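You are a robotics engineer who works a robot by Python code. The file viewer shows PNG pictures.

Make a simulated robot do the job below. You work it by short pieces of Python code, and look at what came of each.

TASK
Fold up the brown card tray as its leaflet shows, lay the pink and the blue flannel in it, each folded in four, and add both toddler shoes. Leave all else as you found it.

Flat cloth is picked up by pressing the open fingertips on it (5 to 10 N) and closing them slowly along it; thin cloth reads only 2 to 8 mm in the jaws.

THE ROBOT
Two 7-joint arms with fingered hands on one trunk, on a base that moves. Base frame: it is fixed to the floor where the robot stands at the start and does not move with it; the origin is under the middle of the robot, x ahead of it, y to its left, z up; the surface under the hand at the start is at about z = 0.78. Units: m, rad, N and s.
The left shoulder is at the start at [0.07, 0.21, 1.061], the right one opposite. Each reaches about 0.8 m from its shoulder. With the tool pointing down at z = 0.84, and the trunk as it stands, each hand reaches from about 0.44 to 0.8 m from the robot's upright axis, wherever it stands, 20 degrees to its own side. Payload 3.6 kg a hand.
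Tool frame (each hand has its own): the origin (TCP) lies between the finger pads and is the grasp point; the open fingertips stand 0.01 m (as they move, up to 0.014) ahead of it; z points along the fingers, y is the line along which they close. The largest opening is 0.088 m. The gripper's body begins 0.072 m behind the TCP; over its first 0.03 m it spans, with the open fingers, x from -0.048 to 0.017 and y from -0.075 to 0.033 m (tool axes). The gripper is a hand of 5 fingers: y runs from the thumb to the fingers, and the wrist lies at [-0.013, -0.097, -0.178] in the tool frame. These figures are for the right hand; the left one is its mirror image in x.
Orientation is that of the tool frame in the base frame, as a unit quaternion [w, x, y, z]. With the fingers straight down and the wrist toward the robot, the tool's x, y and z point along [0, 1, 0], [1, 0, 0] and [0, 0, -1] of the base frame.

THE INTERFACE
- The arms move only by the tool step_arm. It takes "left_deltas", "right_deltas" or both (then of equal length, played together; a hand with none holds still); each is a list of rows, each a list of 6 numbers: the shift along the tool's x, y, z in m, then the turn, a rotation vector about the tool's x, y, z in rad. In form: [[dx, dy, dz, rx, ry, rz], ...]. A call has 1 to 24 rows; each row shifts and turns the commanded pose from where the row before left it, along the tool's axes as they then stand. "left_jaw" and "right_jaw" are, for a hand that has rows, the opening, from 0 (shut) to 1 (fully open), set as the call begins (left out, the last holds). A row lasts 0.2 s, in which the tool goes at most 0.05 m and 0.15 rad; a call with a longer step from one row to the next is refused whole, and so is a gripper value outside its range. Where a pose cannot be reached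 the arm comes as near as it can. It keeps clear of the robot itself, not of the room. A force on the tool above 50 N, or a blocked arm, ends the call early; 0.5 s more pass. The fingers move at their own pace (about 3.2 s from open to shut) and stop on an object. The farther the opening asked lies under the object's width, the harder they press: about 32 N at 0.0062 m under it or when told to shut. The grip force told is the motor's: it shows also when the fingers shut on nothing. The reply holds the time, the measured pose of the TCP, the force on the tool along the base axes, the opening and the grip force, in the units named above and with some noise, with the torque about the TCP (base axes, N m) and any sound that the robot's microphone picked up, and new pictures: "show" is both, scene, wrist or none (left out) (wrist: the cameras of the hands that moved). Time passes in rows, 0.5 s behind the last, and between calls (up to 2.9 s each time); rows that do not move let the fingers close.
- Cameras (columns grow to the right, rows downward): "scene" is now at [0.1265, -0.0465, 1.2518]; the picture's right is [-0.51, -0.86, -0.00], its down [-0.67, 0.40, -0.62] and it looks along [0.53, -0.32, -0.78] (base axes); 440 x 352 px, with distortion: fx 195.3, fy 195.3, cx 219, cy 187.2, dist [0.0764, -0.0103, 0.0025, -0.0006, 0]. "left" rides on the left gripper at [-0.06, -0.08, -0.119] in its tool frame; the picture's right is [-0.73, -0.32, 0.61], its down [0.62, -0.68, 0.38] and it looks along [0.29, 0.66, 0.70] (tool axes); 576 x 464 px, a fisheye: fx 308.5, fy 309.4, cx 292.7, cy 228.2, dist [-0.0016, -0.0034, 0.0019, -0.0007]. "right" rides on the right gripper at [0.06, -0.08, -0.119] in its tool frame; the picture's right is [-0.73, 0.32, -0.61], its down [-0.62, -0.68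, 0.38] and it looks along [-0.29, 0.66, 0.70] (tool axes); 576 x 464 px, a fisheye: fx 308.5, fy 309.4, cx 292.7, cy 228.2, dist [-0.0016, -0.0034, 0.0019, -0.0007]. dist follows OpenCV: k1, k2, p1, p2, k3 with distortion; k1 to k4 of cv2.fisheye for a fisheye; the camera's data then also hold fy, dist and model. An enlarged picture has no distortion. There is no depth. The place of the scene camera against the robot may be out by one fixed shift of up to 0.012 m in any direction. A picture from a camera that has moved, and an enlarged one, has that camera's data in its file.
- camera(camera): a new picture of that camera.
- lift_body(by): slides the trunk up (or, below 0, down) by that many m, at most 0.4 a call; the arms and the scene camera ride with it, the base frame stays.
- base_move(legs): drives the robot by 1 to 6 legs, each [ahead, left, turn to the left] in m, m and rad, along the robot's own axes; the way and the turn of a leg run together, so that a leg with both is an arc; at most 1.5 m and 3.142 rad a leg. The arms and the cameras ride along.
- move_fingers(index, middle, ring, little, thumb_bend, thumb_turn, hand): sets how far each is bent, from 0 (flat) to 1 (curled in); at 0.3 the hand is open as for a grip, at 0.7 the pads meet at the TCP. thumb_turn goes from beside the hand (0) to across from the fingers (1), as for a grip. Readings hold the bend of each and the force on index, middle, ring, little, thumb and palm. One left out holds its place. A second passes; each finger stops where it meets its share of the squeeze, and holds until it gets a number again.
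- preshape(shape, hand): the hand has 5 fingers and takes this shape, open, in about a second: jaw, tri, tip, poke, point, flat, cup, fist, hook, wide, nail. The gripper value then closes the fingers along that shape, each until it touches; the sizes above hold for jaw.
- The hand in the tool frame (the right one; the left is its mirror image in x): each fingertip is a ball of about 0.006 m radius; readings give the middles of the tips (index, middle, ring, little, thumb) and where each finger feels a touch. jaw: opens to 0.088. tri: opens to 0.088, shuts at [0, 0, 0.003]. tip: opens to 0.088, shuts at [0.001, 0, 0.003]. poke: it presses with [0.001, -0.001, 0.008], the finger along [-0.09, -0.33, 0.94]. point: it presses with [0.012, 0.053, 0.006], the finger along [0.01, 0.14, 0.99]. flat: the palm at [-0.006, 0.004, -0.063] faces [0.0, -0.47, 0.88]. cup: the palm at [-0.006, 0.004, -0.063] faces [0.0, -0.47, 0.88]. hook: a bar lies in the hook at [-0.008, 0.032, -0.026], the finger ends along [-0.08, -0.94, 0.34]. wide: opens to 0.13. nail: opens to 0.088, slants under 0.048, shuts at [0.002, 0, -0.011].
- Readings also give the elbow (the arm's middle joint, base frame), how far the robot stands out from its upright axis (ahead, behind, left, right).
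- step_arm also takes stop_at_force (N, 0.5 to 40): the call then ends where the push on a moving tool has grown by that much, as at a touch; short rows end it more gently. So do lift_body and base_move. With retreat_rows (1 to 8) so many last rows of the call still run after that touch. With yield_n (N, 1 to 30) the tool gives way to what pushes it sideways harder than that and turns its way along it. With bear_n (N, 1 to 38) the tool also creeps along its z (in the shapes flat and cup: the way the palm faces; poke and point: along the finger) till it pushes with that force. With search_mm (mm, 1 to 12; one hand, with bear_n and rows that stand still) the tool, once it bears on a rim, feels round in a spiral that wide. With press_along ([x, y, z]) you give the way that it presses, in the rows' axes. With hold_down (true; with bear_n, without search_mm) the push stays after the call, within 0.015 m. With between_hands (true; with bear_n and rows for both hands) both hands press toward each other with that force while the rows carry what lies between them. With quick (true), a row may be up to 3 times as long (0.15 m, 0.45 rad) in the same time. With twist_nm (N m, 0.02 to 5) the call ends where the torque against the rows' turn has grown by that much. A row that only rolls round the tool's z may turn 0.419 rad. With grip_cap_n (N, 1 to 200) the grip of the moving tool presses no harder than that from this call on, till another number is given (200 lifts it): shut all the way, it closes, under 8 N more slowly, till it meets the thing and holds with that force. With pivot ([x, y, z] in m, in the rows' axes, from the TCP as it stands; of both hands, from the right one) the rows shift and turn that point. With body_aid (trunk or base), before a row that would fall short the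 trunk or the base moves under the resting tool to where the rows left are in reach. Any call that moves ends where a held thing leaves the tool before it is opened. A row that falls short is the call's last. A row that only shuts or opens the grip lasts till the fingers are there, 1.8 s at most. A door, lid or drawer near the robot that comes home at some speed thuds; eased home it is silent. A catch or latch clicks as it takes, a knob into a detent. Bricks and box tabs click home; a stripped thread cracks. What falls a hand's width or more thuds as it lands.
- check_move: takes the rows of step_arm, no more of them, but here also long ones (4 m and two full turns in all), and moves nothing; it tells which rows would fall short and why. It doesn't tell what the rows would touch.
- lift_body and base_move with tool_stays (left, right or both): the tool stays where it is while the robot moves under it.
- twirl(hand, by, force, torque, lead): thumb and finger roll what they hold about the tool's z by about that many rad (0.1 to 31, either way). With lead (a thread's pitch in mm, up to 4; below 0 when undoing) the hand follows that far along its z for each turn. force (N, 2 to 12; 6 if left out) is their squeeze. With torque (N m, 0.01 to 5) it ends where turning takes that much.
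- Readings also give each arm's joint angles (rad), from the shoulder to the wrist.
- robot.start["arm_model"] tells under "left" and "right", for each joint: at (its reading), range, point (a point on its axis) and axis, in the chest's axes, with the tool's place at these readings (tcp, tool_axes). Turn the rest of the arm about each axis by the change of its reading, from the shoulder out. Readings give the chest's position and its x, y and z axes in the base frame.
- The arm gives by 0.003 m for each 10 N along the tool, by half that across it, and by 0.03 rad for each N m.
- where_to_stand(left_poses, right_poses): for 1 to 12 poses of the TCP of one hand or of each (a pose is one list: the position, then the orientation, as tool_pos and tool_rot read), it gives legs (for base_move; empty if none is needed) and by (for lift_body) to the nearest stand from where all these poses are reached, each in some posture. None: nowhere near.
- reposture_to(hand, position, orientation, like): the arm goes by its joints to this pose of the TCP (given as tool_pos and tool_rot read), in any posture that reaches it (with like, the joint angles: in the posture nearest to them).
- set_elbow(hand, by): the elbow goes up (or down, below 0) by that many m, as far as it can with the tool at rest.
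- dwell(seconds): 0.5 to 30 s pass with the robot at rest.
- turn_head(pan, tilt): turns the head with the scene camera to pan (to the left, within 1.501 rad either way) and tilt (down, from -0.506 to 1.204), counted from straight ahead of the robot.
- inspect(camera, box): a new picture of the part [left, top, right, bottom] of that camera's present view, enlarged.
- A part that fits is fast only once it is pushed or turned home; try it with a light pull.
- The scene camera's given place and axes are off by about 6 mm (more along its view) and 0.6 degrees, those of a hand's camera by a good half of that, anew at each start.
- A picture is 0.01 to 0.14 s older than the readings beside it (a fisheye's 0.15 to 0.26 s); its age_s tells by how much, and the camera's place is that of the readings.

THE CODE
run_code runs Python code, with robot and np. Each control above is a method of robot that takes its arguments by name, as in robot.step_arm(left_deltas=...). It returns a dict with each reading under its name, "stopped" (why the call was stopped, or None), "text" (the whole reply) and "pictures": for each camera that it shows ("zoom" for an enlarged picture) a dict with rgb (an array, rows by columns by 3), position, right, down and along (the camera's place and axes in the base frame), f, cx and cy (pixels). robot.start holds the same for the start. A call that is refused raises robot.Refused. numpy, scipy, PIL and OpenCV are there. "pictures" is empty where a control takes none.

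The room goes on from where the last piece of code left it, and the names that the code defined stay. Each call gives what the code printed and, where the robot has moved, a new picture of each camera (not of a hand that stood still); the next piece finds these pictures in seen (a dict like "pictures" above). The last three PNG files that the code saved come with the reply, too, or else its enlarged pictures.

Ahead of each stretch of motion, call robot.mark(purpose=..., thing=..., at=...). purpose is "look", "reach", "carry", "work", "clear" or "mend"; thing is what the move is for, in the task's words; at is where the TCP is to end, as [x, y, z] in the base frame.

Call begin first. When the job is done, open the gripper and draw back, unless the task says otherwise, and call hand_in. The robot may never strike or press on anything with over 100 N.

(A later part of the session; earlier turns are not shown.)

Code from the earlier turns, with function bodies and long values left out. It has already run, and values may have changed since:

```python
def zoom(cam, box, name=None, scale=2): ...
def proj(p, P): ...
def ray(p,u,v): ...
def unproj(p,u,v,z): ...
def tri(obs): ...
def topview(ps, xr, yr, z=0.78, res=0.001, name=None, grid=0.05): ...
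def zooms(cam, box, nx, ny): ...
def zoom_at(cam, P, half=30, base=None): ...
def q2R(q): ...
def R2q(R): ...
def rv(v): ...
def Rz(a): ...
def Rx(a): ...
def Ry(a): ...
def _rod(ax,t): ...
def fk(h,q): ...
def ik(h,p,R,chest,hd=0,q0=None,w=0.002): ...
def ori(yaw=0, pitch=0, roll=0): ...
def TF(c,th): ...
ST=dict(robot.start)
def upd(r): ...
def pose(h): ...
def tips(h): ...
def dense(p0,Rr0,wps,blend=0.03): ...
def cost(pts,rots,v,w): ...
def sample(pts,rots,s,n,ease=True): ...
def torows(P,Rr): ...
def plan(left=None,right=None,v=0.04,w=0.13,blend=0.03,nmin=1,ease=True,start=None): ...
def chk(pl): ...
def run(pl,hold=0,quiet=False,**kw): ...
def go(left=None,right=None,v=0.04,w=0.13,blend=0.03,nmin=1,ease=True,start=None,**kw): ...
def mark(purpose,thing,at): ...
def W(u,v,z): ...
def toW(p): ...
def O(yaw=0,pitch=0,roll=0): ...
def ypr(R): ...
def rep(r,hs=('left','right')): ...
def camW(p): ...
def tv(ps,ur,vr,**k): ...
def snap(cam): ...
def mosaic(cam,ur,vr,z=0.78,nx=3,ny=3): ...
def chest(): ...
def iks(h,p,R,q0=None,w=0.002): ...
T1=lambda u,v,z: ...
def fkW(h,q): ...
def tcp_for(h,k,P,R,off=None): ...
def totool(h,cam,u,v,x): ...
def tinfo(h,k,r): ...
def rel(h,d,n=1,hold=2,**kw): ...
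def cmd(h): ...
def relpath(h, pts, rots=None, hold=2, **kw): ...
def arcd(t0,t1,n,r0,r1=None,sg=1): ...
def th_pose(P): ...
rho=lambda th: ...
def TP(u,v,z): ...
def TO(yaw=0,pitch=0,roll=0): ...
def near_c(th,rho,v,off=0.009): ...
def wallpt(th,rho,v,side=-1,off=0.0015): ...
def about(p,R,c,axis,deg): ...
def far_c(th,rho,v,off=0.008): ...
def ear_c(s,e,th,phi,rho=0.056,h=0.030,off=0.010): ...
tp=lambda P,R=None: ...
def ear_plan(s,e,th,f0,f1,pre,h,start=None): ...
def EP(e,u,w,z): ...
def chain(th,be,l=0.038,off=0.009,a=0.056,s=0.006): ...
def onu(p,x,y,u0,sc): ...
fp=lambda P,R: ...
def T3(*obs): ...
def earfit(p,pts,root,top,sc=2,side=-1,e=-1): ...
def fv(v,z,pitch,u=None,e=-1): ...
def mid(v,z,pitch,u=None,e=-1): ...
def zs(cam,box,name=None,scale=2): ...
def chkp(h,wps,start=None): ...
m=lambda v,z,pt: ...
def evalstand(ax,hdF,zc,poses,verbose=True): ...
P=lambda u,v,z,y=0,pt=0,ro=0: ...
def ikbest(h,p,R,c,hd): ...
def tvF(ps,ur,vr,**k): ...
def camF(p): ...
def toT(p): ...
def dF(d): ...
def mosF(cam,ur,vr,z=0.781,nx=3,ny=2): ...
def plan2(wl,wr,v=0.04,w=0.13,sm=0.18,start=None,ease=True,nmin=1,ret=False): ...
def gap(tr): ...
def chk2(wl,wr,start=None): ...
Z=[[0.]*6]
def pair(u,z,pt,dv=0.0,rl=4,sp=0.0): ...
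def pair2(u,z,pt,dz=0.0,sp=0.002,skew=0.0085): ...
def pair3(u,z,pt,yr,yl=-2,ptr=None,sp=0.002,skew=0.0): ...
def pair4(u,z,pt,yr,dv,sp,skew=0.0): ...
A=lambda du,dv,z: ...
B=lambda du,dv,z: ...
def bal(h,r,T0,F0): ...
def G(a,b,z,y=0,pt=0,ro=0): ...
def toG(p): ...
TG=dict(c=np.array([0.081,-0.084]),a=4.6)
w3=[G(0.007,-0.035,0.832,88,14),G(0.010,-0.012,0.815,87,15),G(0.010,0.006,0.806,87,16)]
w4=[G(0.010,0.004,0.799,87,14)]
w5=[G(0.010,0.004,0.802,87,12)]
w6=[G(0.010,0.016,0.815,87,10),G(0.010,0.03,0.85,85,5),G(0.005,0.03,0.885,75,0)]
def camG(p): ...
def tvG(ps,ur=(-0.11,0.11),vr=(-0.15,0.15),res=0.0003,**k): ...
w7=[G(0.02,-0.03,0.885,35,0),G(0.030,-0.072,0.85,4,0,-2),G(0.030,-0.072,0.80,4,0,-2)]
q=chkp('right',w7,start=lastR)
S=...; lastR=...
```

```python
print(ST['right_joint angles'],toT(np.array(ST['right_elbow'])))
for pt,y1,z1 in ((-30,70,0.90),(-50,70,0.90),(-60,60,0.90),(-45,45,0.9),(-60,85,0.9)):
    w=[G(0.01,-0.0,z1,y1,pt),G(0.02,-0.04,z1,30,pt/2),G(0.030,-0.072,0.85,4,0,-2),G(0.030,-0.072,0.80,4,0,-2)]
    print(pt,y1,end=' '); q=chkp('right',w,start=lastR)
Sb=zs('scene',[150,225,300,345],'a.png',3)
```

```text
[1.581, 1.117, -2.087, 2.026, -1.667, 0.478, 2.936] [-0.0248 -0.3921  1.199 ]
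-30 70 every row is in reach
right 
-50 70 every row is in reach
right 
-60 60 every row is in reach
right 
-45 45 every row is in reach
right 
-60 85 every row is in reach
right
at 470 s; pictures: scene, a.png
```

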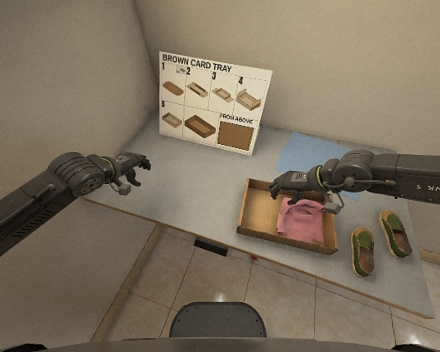

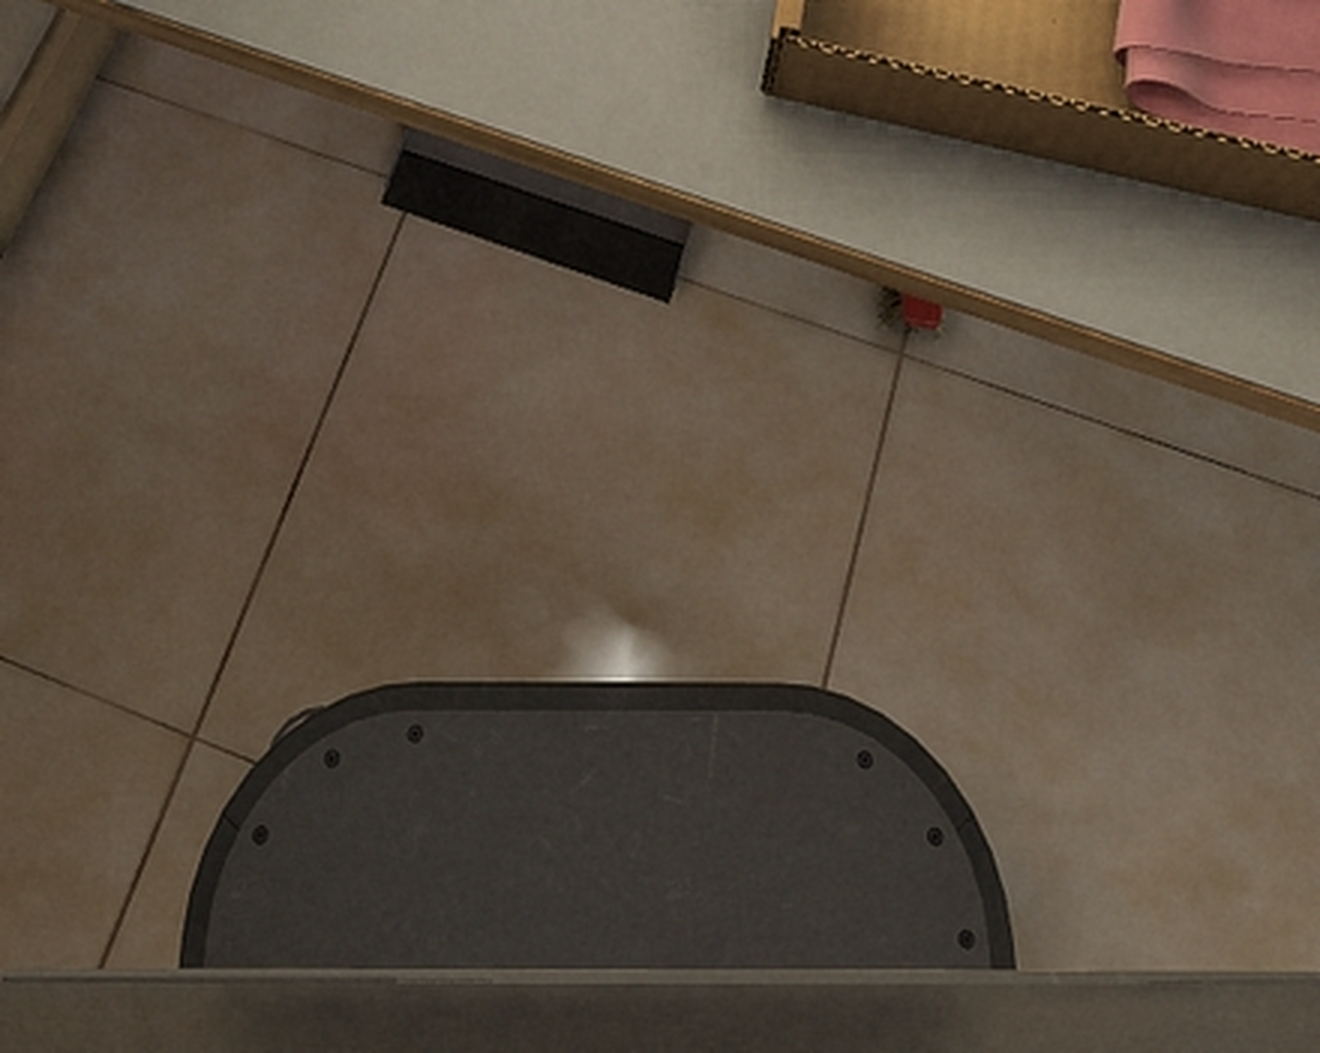

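```python
import inspect as _i
s=snap('scene')
from PIL import Image
Image.fromarray(s['rgb']).resize((1100,880)).save('s.png')
zs('scene',[250,150,380,270],'a.png',3)
print(pose('right'),pose('left'))
```

```text
(array([ 0.3937, -0.2682,  0.8859]), array([[-0.9449,  0.3274, -0.0043],
       [ 0.3274,  0.9449, -0.0013],
       [ 0.0036, -0.0026, -1.    ]])) (array([0.3942, 0.1603, 0.9004]), array([[ 0.1491,  0.9729,  0.177 ],
       [ 0.9888, -0.1458, -0.0316],
       [-0.0049,  0.1797, -0.9837]]))
at 470 s; pictures: s.png, a.png
```

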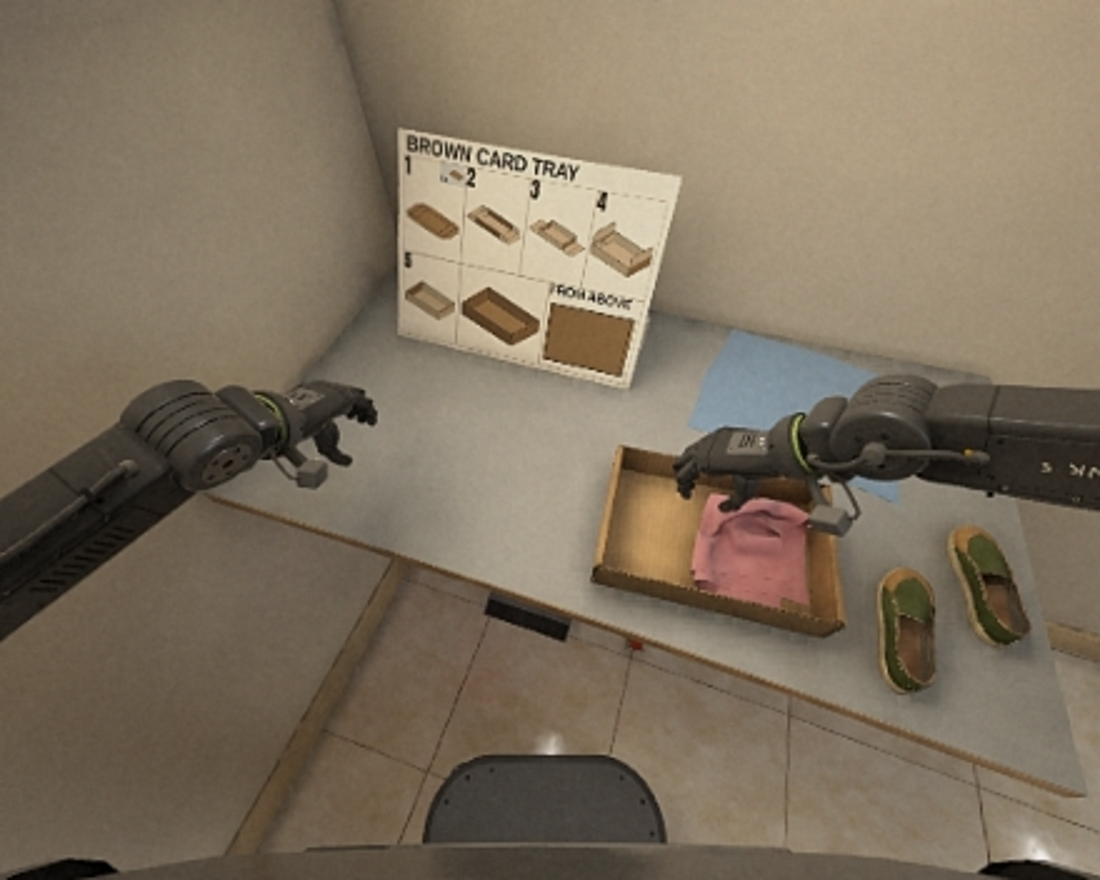

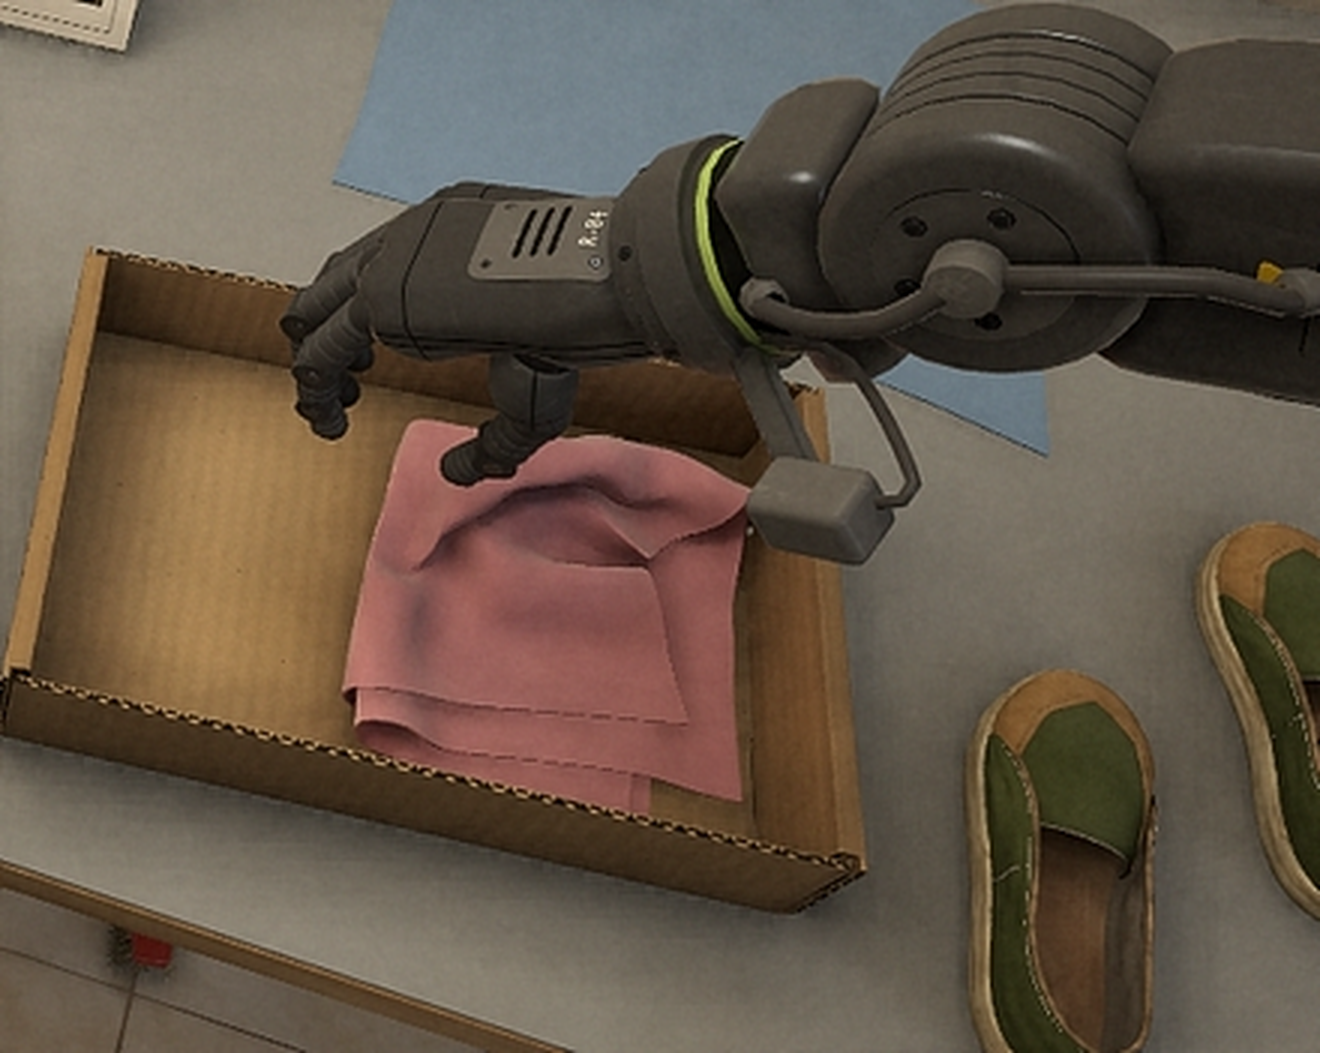

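```python
z=zs('scene',[260,170,350,260],'a.png',2)
rr=snap('right'); Image.fromarray(rr['rgb']).resize((1152,928)).save('b.png')
tvG([z],name='c.png',z=0.79,grid=0.02)
```

```text
at 470 s; pictures: a.png, b.png, c.png
```

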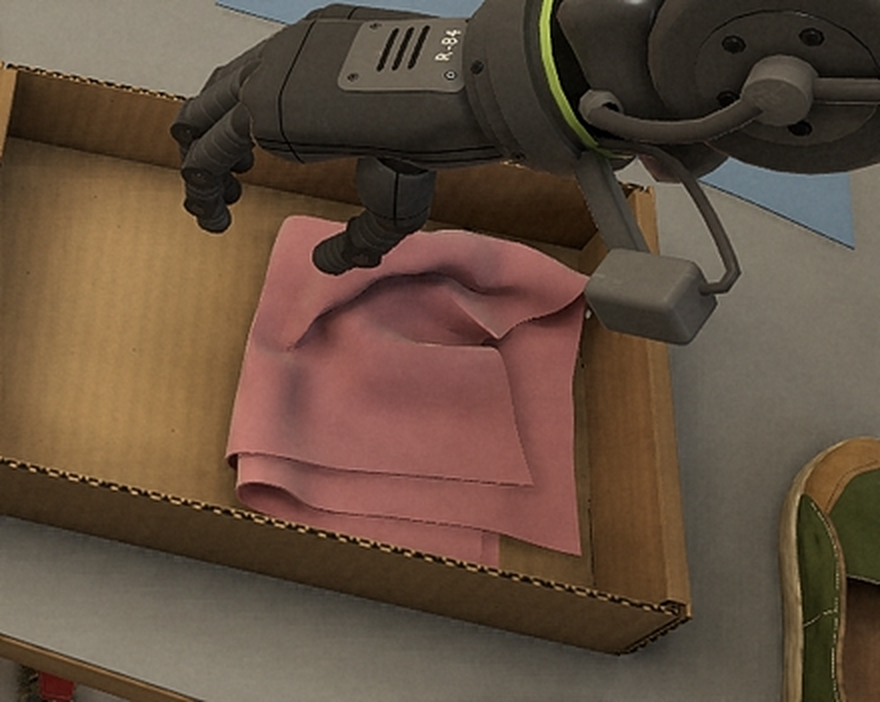

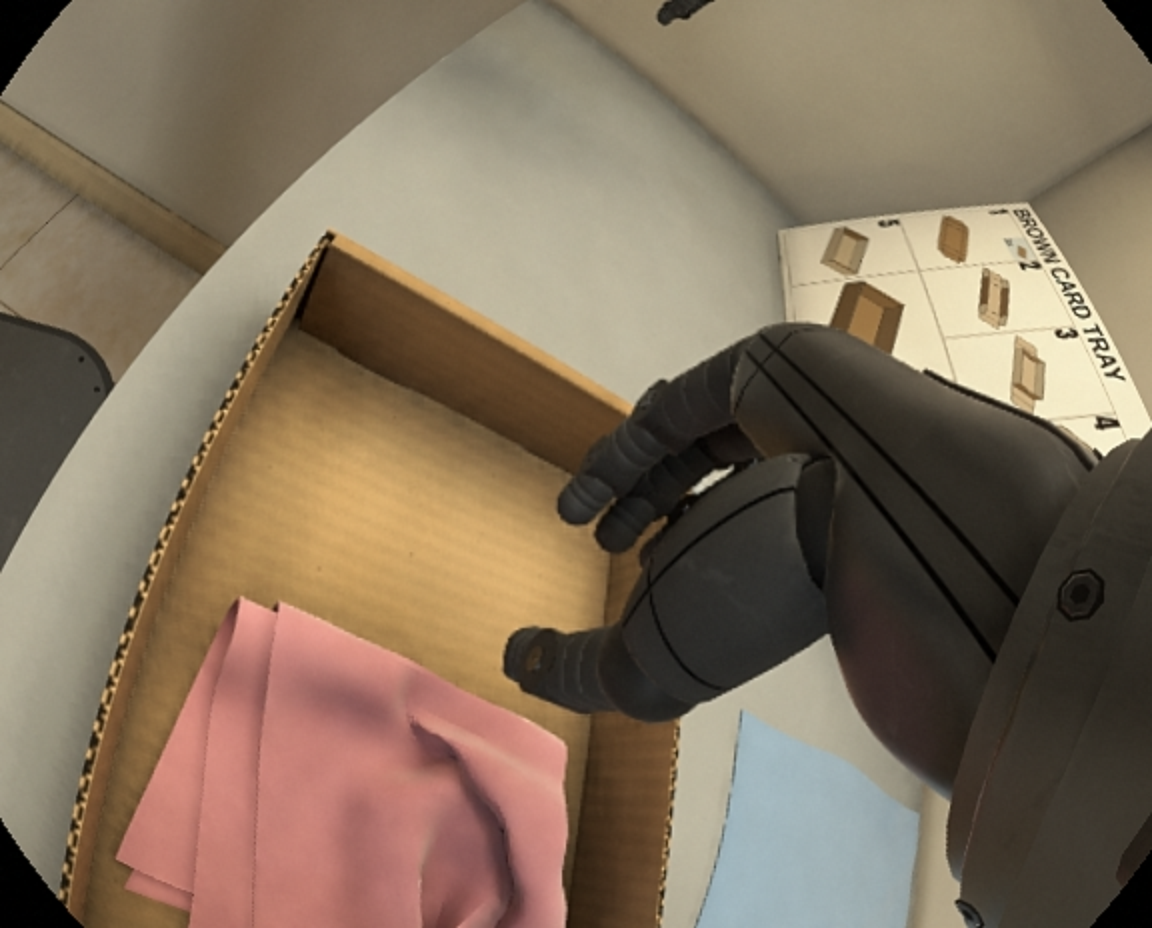

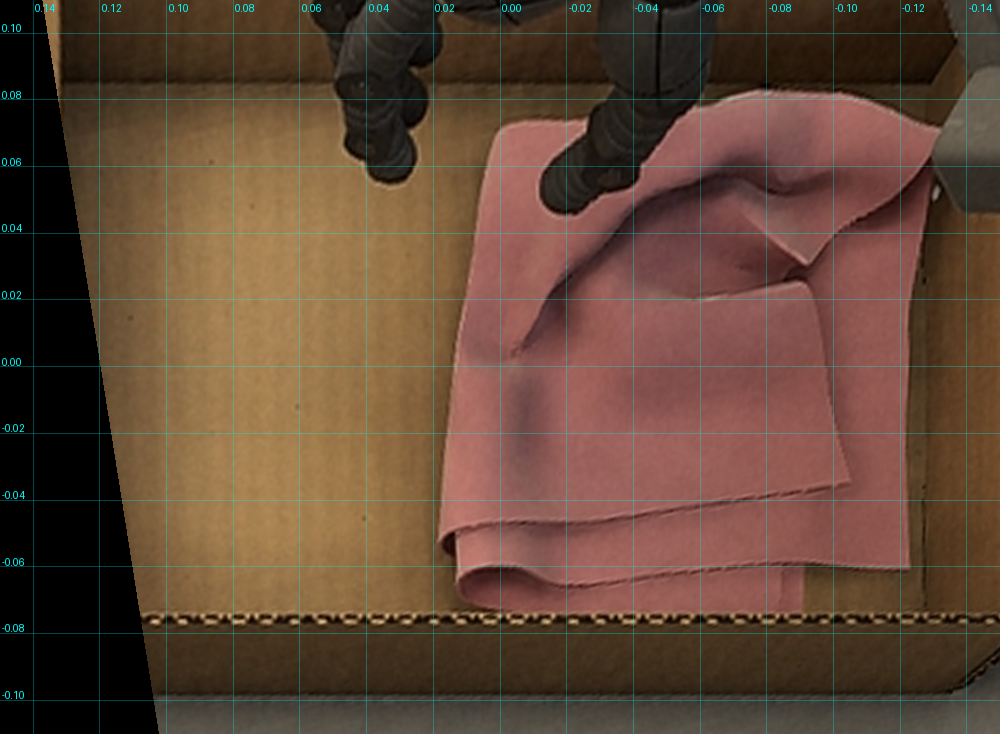

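```python
wps=[G(0.01,0,0.90,70,-30),G(0.02,-0.04,0.90,30,-15),G(0.030,-0.072,0.85,4,0,-2),G(0.030,-0.072,0.812,4,0,-2)]
q=chkp('right',wps)
mark('mend','pink flannel',wps[-1][0])
r=go(right=wps,right_jaw=0.62,hold=2)
print(np.round([toG(t) for t in tips('right')],3))
```

```text
every row is in reach
right 
t 473.5 stopped: None
  right W [ 0.4908 -0.2594  0.8118] ypr [14.5, 0.0, -2.1] F [ 0.3 -0.1  0.1] w 0.0541 g 0.0 ff [0.1, 0.1, 0.1, 0.0, 0.1, 0.1]
  >> right joints allow a turn about the tool's z of: [0.524, -0.698]
[[ 0.063 -0.065  0.809]
 [ 0.063 -0.079  0.809]
 [ 0.065 -0.093  0.813]
 [ 0.068 -0.105  0.823]
 [-0.004 -0.076  0.808]]
at 473 s; pictures: scene, right
```

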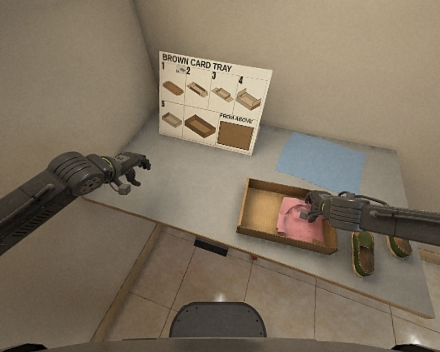

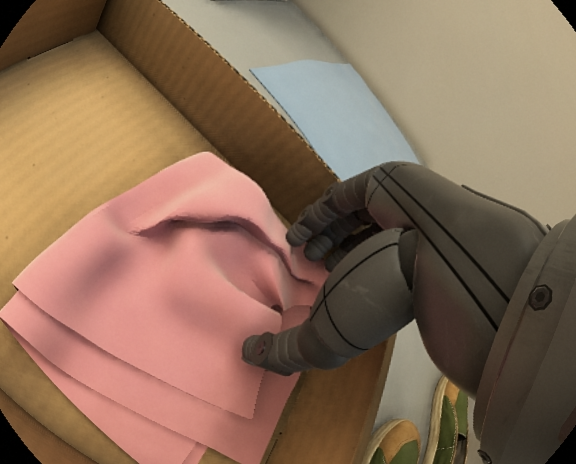

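```python
z=zs('right',[110,130,370,430],'a.png',2)
b=snap('right')
tvG([b,z],name='c.png',z=0.787,grid=0.02)
```

```text
at 473 s; pictures: a.png, c.png
```

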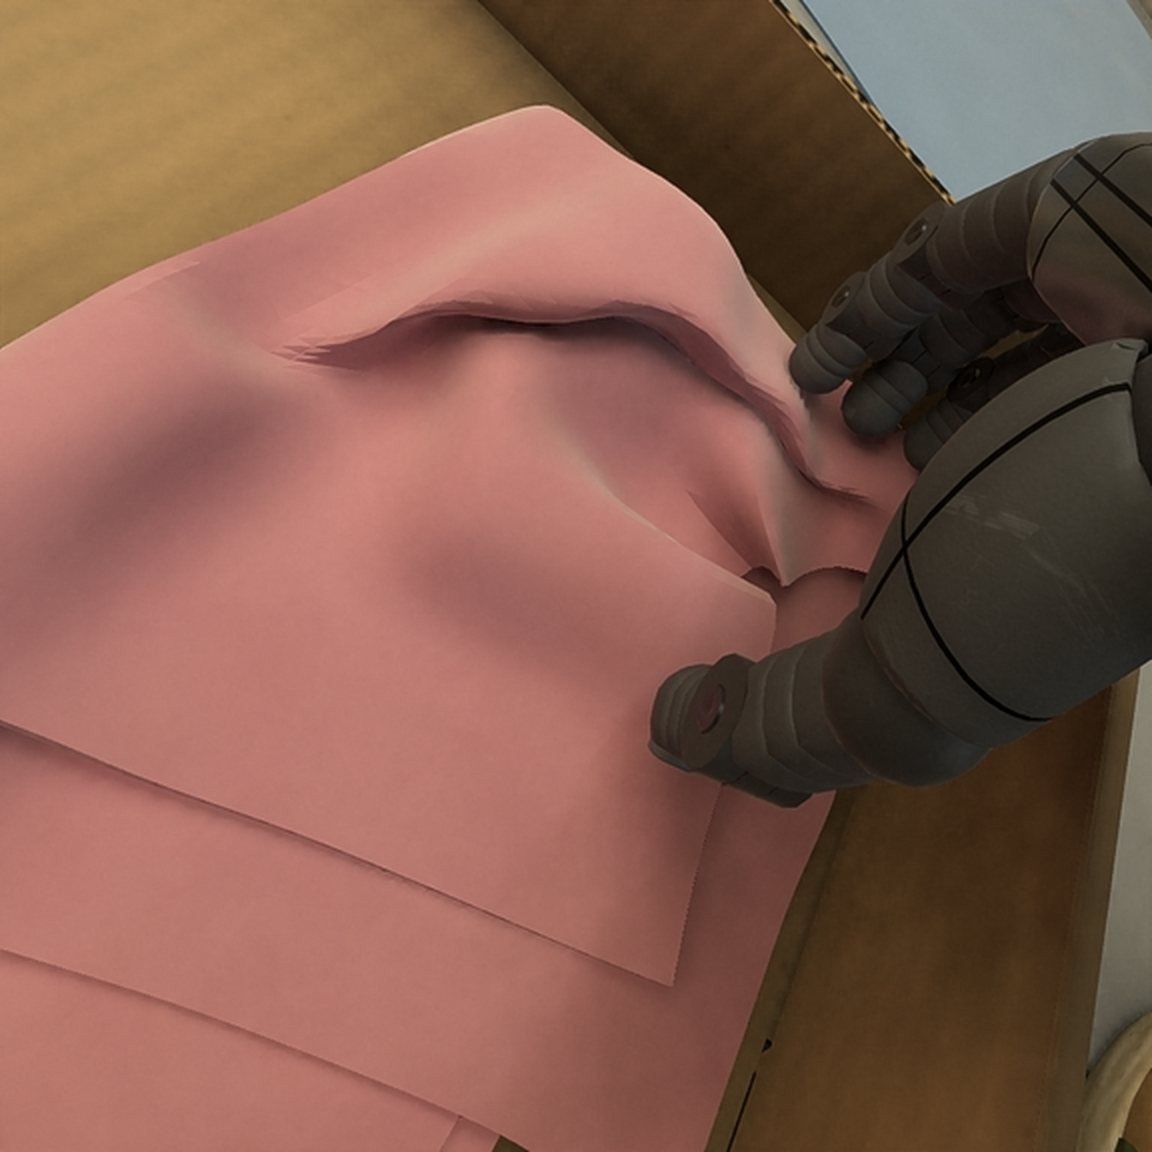

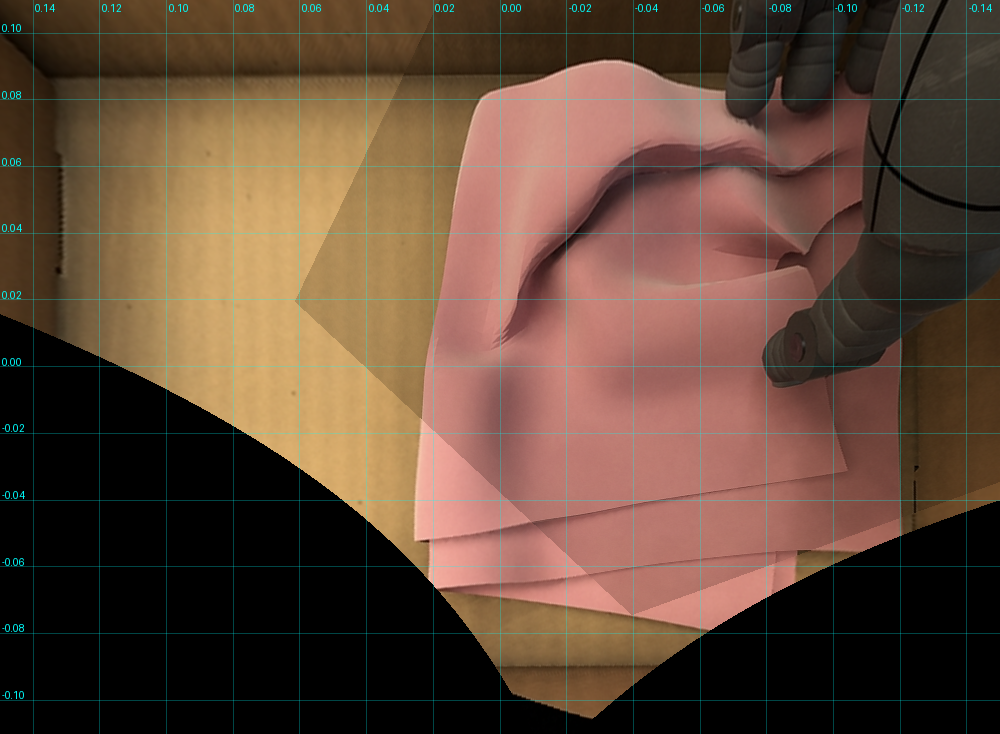

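```python
r0=upd(robot.dwell(seconds=0.5)) if False else r
T0=np.array(r['right_ft_torque']); F0=np.array(r['right_ft_force'])
mark('mend','pink flannel',G(0.017,-0.072,0.795)[0])
r=go(right=[G(0.034,-0.070,0.7975,4,0,-2)],v=0.01)
r=run({'right':Z*5},bear_n=4)
bal('right',r,T0,F0)
z=zs('right',[110,130,370,430],'a.png',2)
```

```text
t 474.3 stopped: None
  right W [ 0.4946 -0.2564  0.7977] ypr [14.0, 0.2, -2.1] F [ 0.  -0.1  0.3] w 0.0542 g 0.0 ff [0.1, 0.0, 0.0, 0.1, 0.0, 0.0]
  >> right joints allow a turn about the tool's z of: [0.524, -0.873]
t 475.5 stopped: None
  right W [ 0.4946 -0.2564  0.7952] ypr [14.0, 0.2, -2.1] F [ 0.3 -0.   4.2] w 0.0541 g 0.1 ff [0.0, 0.0, 0.1, 0.0, 0.1, 0.0]
  >> right joints allow a turn about the tool's z of: [0.524, -0.873]
right F tool [-0.1 -0.  -4.1] T tool [ 0.07  -0.     0.007] centre of pressure y -0.0171 x -0.0000 [0.7919 0.7927 0.7961 0.8061 0.7919]
at 476 s; pictures: scene, right, a.png
```

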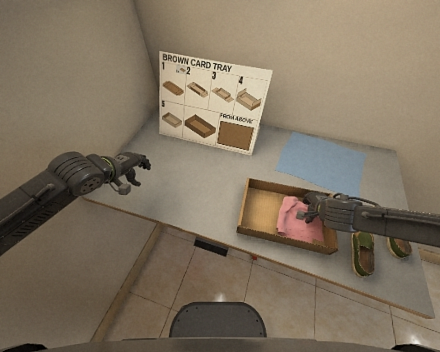

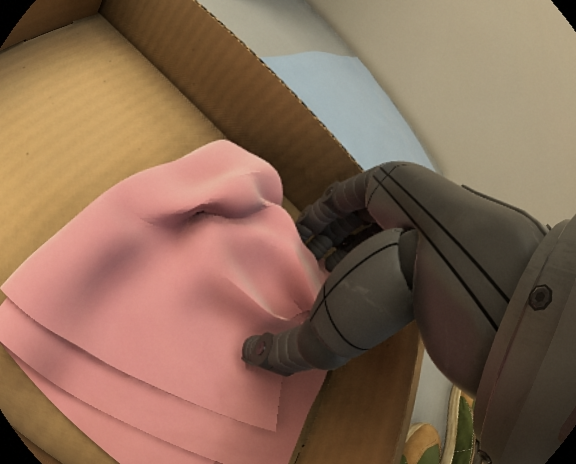

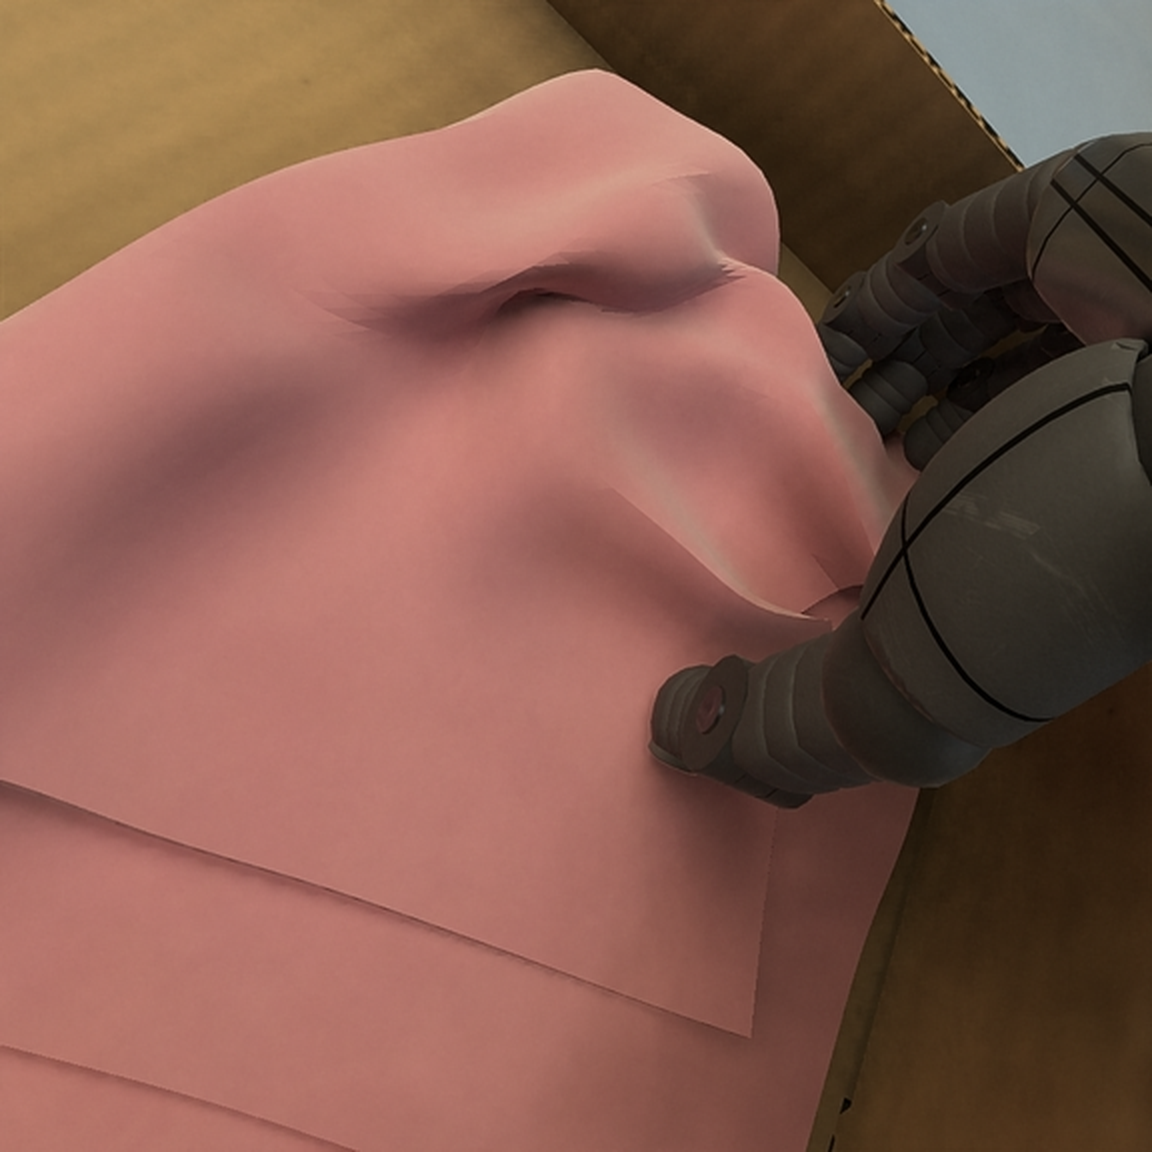

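```python
print(np.round(TO(0,2,0)[:,1],3), np.round(TO(0,-2,0)[:,1],3))
sg=1 if TO(0,2,0)[2,1]<0 else -1
st=cmd('right'); zc=st[0][2]; print(zc)
r=go(right=[G(0.034-0.0125,-0.0705,zc,4,sg*1.0,-2)],start={'right':st},nmin=5,ease=False,hold=1,right_jaw=0.9,bear_n=4)
bal('right',r,T0,F0)
print(np.round([toG(t) for t in tips('right')],3))
z=zs('right',[60,110,370,460],'a.png',2)
```

```text
[ 0.988 -0.148 -0.035] [ 0.988 -0.148  0.035]
0.7942590496380145
t 477.4 stopped: None
  right W [ 0.4812 -0.2595  0.7933] ypr [14.5, 1.2, -1.9] F [0.4 0.6 4.1] w 0.0782 g 0.1 ff [0.0, 0.6, 0.0, 0.0, 0.0, 0.1]
  >> right joints allow a turn about the tool's z of: [0.524, -0.873]
right F tool [ 0.6  0.1 -4. ] T tool [0.201 0.092 0.032] centre of pressure y -0.0499 x 0.0228 [0.7895 0.7886 0.793  0.8094 0.7921]
[[ 0.067 -0.063  0.789]
 [ 0.066 -0.076  0.789]
 [ 0.068 -0.09   0.793]
 [ 0.068 -0.103  0.809]
 [-0.026 -0.073  0.792]]
at 477 s; pictures: scene, right, a.png
```

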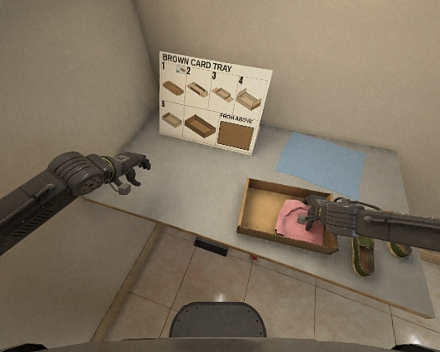

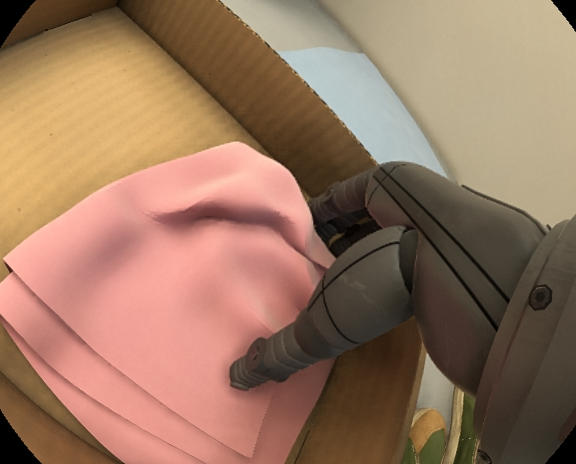

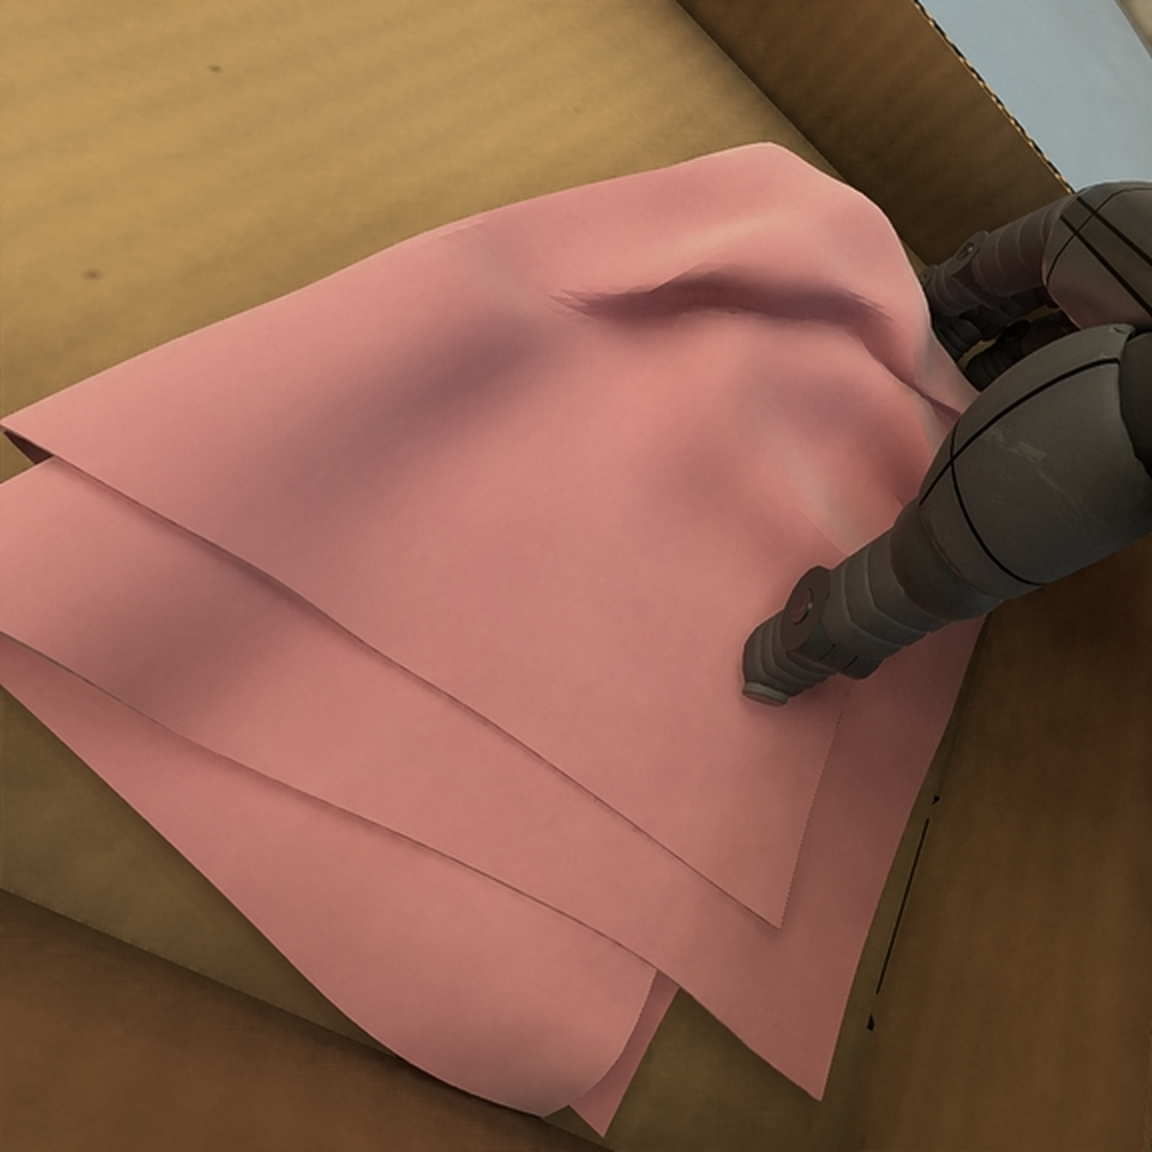

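```python
b=snap('right'); z2=zs('right',[0,200,300,464],'b.png',1)
tvG([b,z,z2],name='c.png',z=0.787,grid=0.02)
s=zs('scene',[260,170,350,260],'a.png',2)
```

```text
at 477 s; pictures: b.png, c.png, a.png
```

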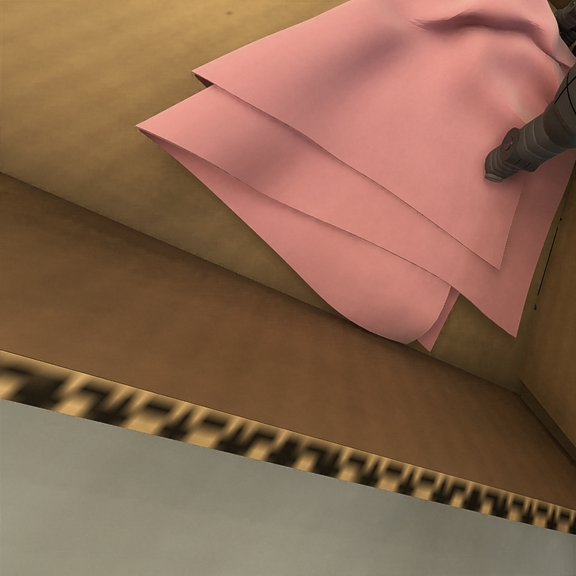

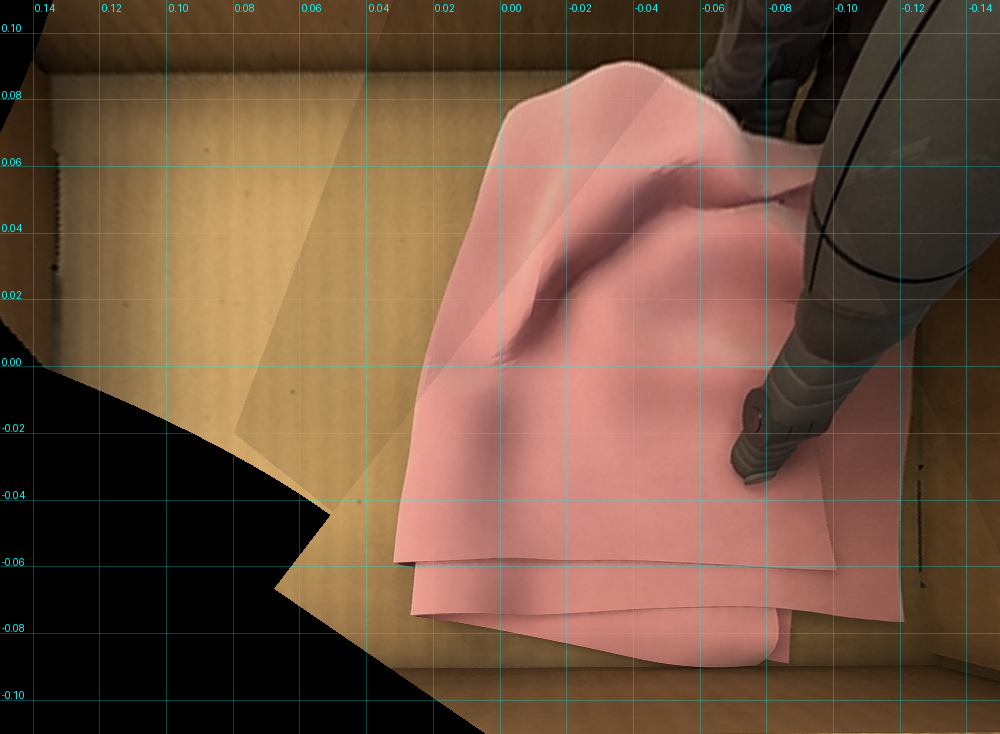

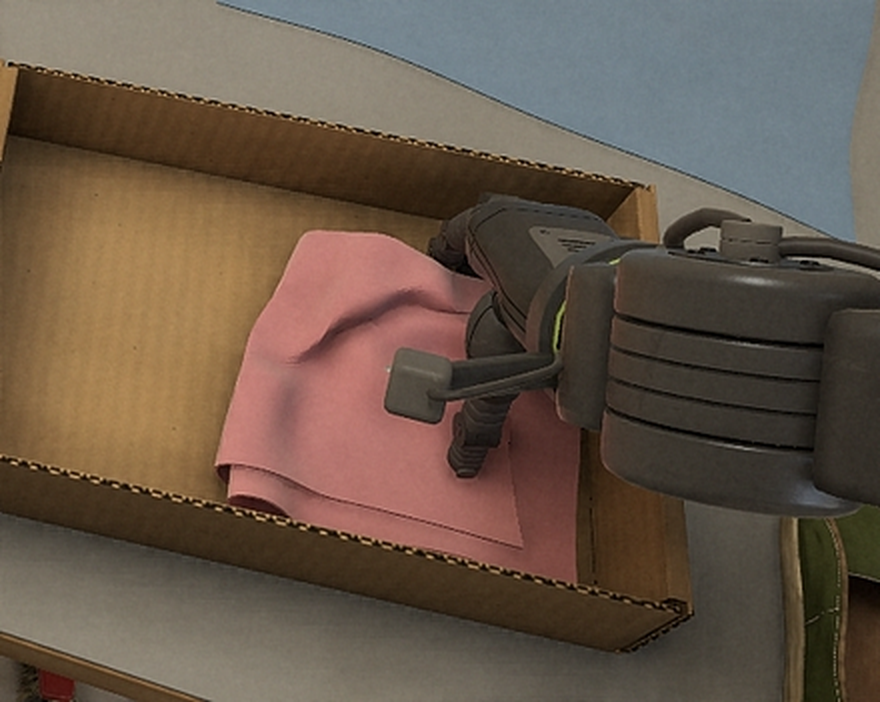

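```python
BC=np.array([0.374,-0.198]); BA=-9.6
def Bp(a,b,z,y=0,pt=0,ro=0):
    d=Rz(BA)@np.array([a,b,0]); return P(BC[0]+d[0],BC[1]+d[1],z,y+BA,pt,ro)
ps1=[('left',Bp(0,0.112,0.795,0,0,3.5)),('right',Bp(0,-0.112,0.795,0,0,-3.5)),('left',Bp(-0.05,0.112,1.0,0,0,3.5)),('right',Bp(-0.05,-0.112,1.0,0,0,-3.5))]
for ax,hd in [((-0.28,-0.09),-9),((-0.25,-0.09),-9),((-0.28,-0.03),-9),((-0.28,-0.03),0),((-0.25,-0.03),5)]:
    print(ax,hd); evalstand(ax,hd,1.21,ps1)
```

```text
(-0.28, -0.09) -9
l [ 0.393 -0.088  0.795] [-3.9, -0.0, 3.5] e 0.0184 mg 0.04 L 0.601 elbow [0.02 0.03 1.09] maxv 0.03 [ 1.1 -0.4 -1.2  0.2  0.6 -0.6  0.5]
r [ 0.355 -0.308  0.795] [-3.9, -0.0, -3.5] e 0.0000 mg 0.32 L 0.502 elbow [ 0.   -0.43  1.01] maxv -0.13 [ 0.6  0.6 -0.7  1.4  0.3 -1.1  0.8]
l [ 0.343 -0.079  1.   ] [-3.9, -0.0, 3.5] e 0.0000 mg 0.39 L 0.528 elbow [0.06 0.16 1.23] maxv 0.16 [ 1.6  0.1 -1.8  1.2  1.1 -1.   1. ]
r [ 0.306 -0.3    1.   ] [-3.9, -0.0, -3.5] e 0.0000 mg 0.22 L 0.394 elbow [ 0.03 -0.51  1.24] maxv -0.06 [ 1.8  1.  -2.   1.9  1.  -1.2  1.3]
(-0.25, -0.09) -9
l [ 0.393 -0.088  0.795] [-3.9, -0.0, 3.5] e 0.0001 mg 0.14 L 0.597 elbow [0.06 0.06 1.08] maxv 0.06 [ 1.1 -0.3 -1.4  0.4  0.6 -0.7  0.7]
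r [ 0.355 -0.308  0.795] [-3.9, -0.0, -3.5] e 0.0001 mg 0.31 L 0.476 elbow [ 0.02 -0.46  1.03] maxv -0.11 [ 0.6  0.8 -0.9  1.5  0.4 -1.1  1. ]
l [ 0.343 -0.079  1.   ] [-3.9, -0.0, 3.5] e 0.0000 mg 0.38 L 0.500 elbow [0.09 0.18 1.24] maxv 0.18 [ 1.7  0.1 -1.9  1.4  1.1 -1.   1.1]
r [ 0.306 -0.3    1.   ] [-3.9, -0.0, -3.5] e 0.0000 mg 0.18 L 0.364 elbow [ 0.05 -0.52  1.24] maxv -0.05 [ 1.8  1.1 -2.   2.   0.9 -1.2  1.4]
(-0.28, -0.03) -9
l [ 0.393 -0.088  0.795] [-3.9, -0.0, 3.5] e 0.0372 mg 0.00 L 0.600 elbow [0.02 0.08 1.09] maxv 0.08 [ 1.1 -0.4 -1.6  0.3  0.7 -0.6  0.7]
r [ 0.355 -0.308  0.795] [-3.9, -0.0, -3.5] e 0.0000 mg 0.47 L 0.506 elbow [ 0.   -0.41  1.04] maxv -0.10 [ 0.7  0.8 -0.9  1.3  0.5 -0.9  0.9]
l [ 0.343 -0.079  1.   ] [-3.9, -0.0, 3.5] e 0.0000 mg 0.27 L 0.552 elbow [0.06 0.16 1.22] maxv 0.17 [ 1.6 -0.1 -1.8  1.   1.1 -1.1  1. ]
r [ 0.306 -0.3    1.   ] [-3.9, -0.0, -3.5] e 0.0000 mg 0.25 L 0.399 elbow [-0.01 -0.48  1.22] maxv -0.04 [ 1.7  1.2 -1.8  1.9  1.  -1.2  1.2]
(-0.28, -0.03) 0
l [ 0.393 -0.088  0.795] [-3.9, -0.0, 3.5] e 0.0377 mg 0.00 L 0.600 elbow [0.02 0.08 1.09] maxv 0.08 [ 1.1 -0.4 -1.6  0.3  0.7 -0.6  0.7]
r [ 0.355 -0.308  0.795] [-3.9, -0.0, -3.5] e 0.0000 mg 0.47 L 0.506 elbow [ 0.   -0.41  1.04] maxv -0.10 [ 0.7  0.8 -0.9  1.3  0.5 -0.9  0.9]
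l [ 0.343 -0.079  1.   ] [-3.9, -0.0, 3.5] e 0.0000 mg 0.26 L 0.553 elbow [0.06 0.16 1.22] maxv 0.17 [ 1.6 -0.1 -1.8  1.   1.1 -1.1  1. ]
r [ 0.306 -0.3    1.   ] [-3.9, -0.0, -3.5] e 0.0000 mg 0.24 L 0.398 elbow [-0.01 -0.48  1.22] maxv -0.04 [ 1.7  1.2 -1.8  1.9  0.9 -1.2  1.1]
(-0.25, -0.03) 5
l [ 0.393 -0.088  0.795] [-3.9, -0.0, 3.5] e 0.0173 mg 0.00 L 0.600 elbow [0.05 0.08 1.08] maxv 0.08 [ 1.1 -0.4 -1.6  0.3  0.7 -0.7  0.8]
r [ 0.355 -0.308  0.795] [-3.9, -0.0, -3.5] e 0.0001 mg 0.37 L 0.480 elbow [-0.01 -0.41  1.01] maxv -0.08 [ 0.4  0.8 -0.6  1.5  0.4 -1.   0.8]
l [ 0.343 -0.079  1.   ] [-3.9, -0.0, 3.5] e 0.0000 mg 0.32 L 0.527 elbow [0.09 0.18 1.23] maxv 0.19 [ 1.7 -0.1 -1.8  1.2  1.1 -1.1  1.1]
r [ 0.306 -0.3    1.   ] [-3.9, -0.0, -3.5] e 0.0000 mg 0.21 L 0.368 elbow [ 0.01 -0.49  1.22] maxv -0.02 [ 1.7  1.3 -1.8  2.   0.9 -1.2  1.2]
at 477 s; pictures: none, as the robot has not moved
```

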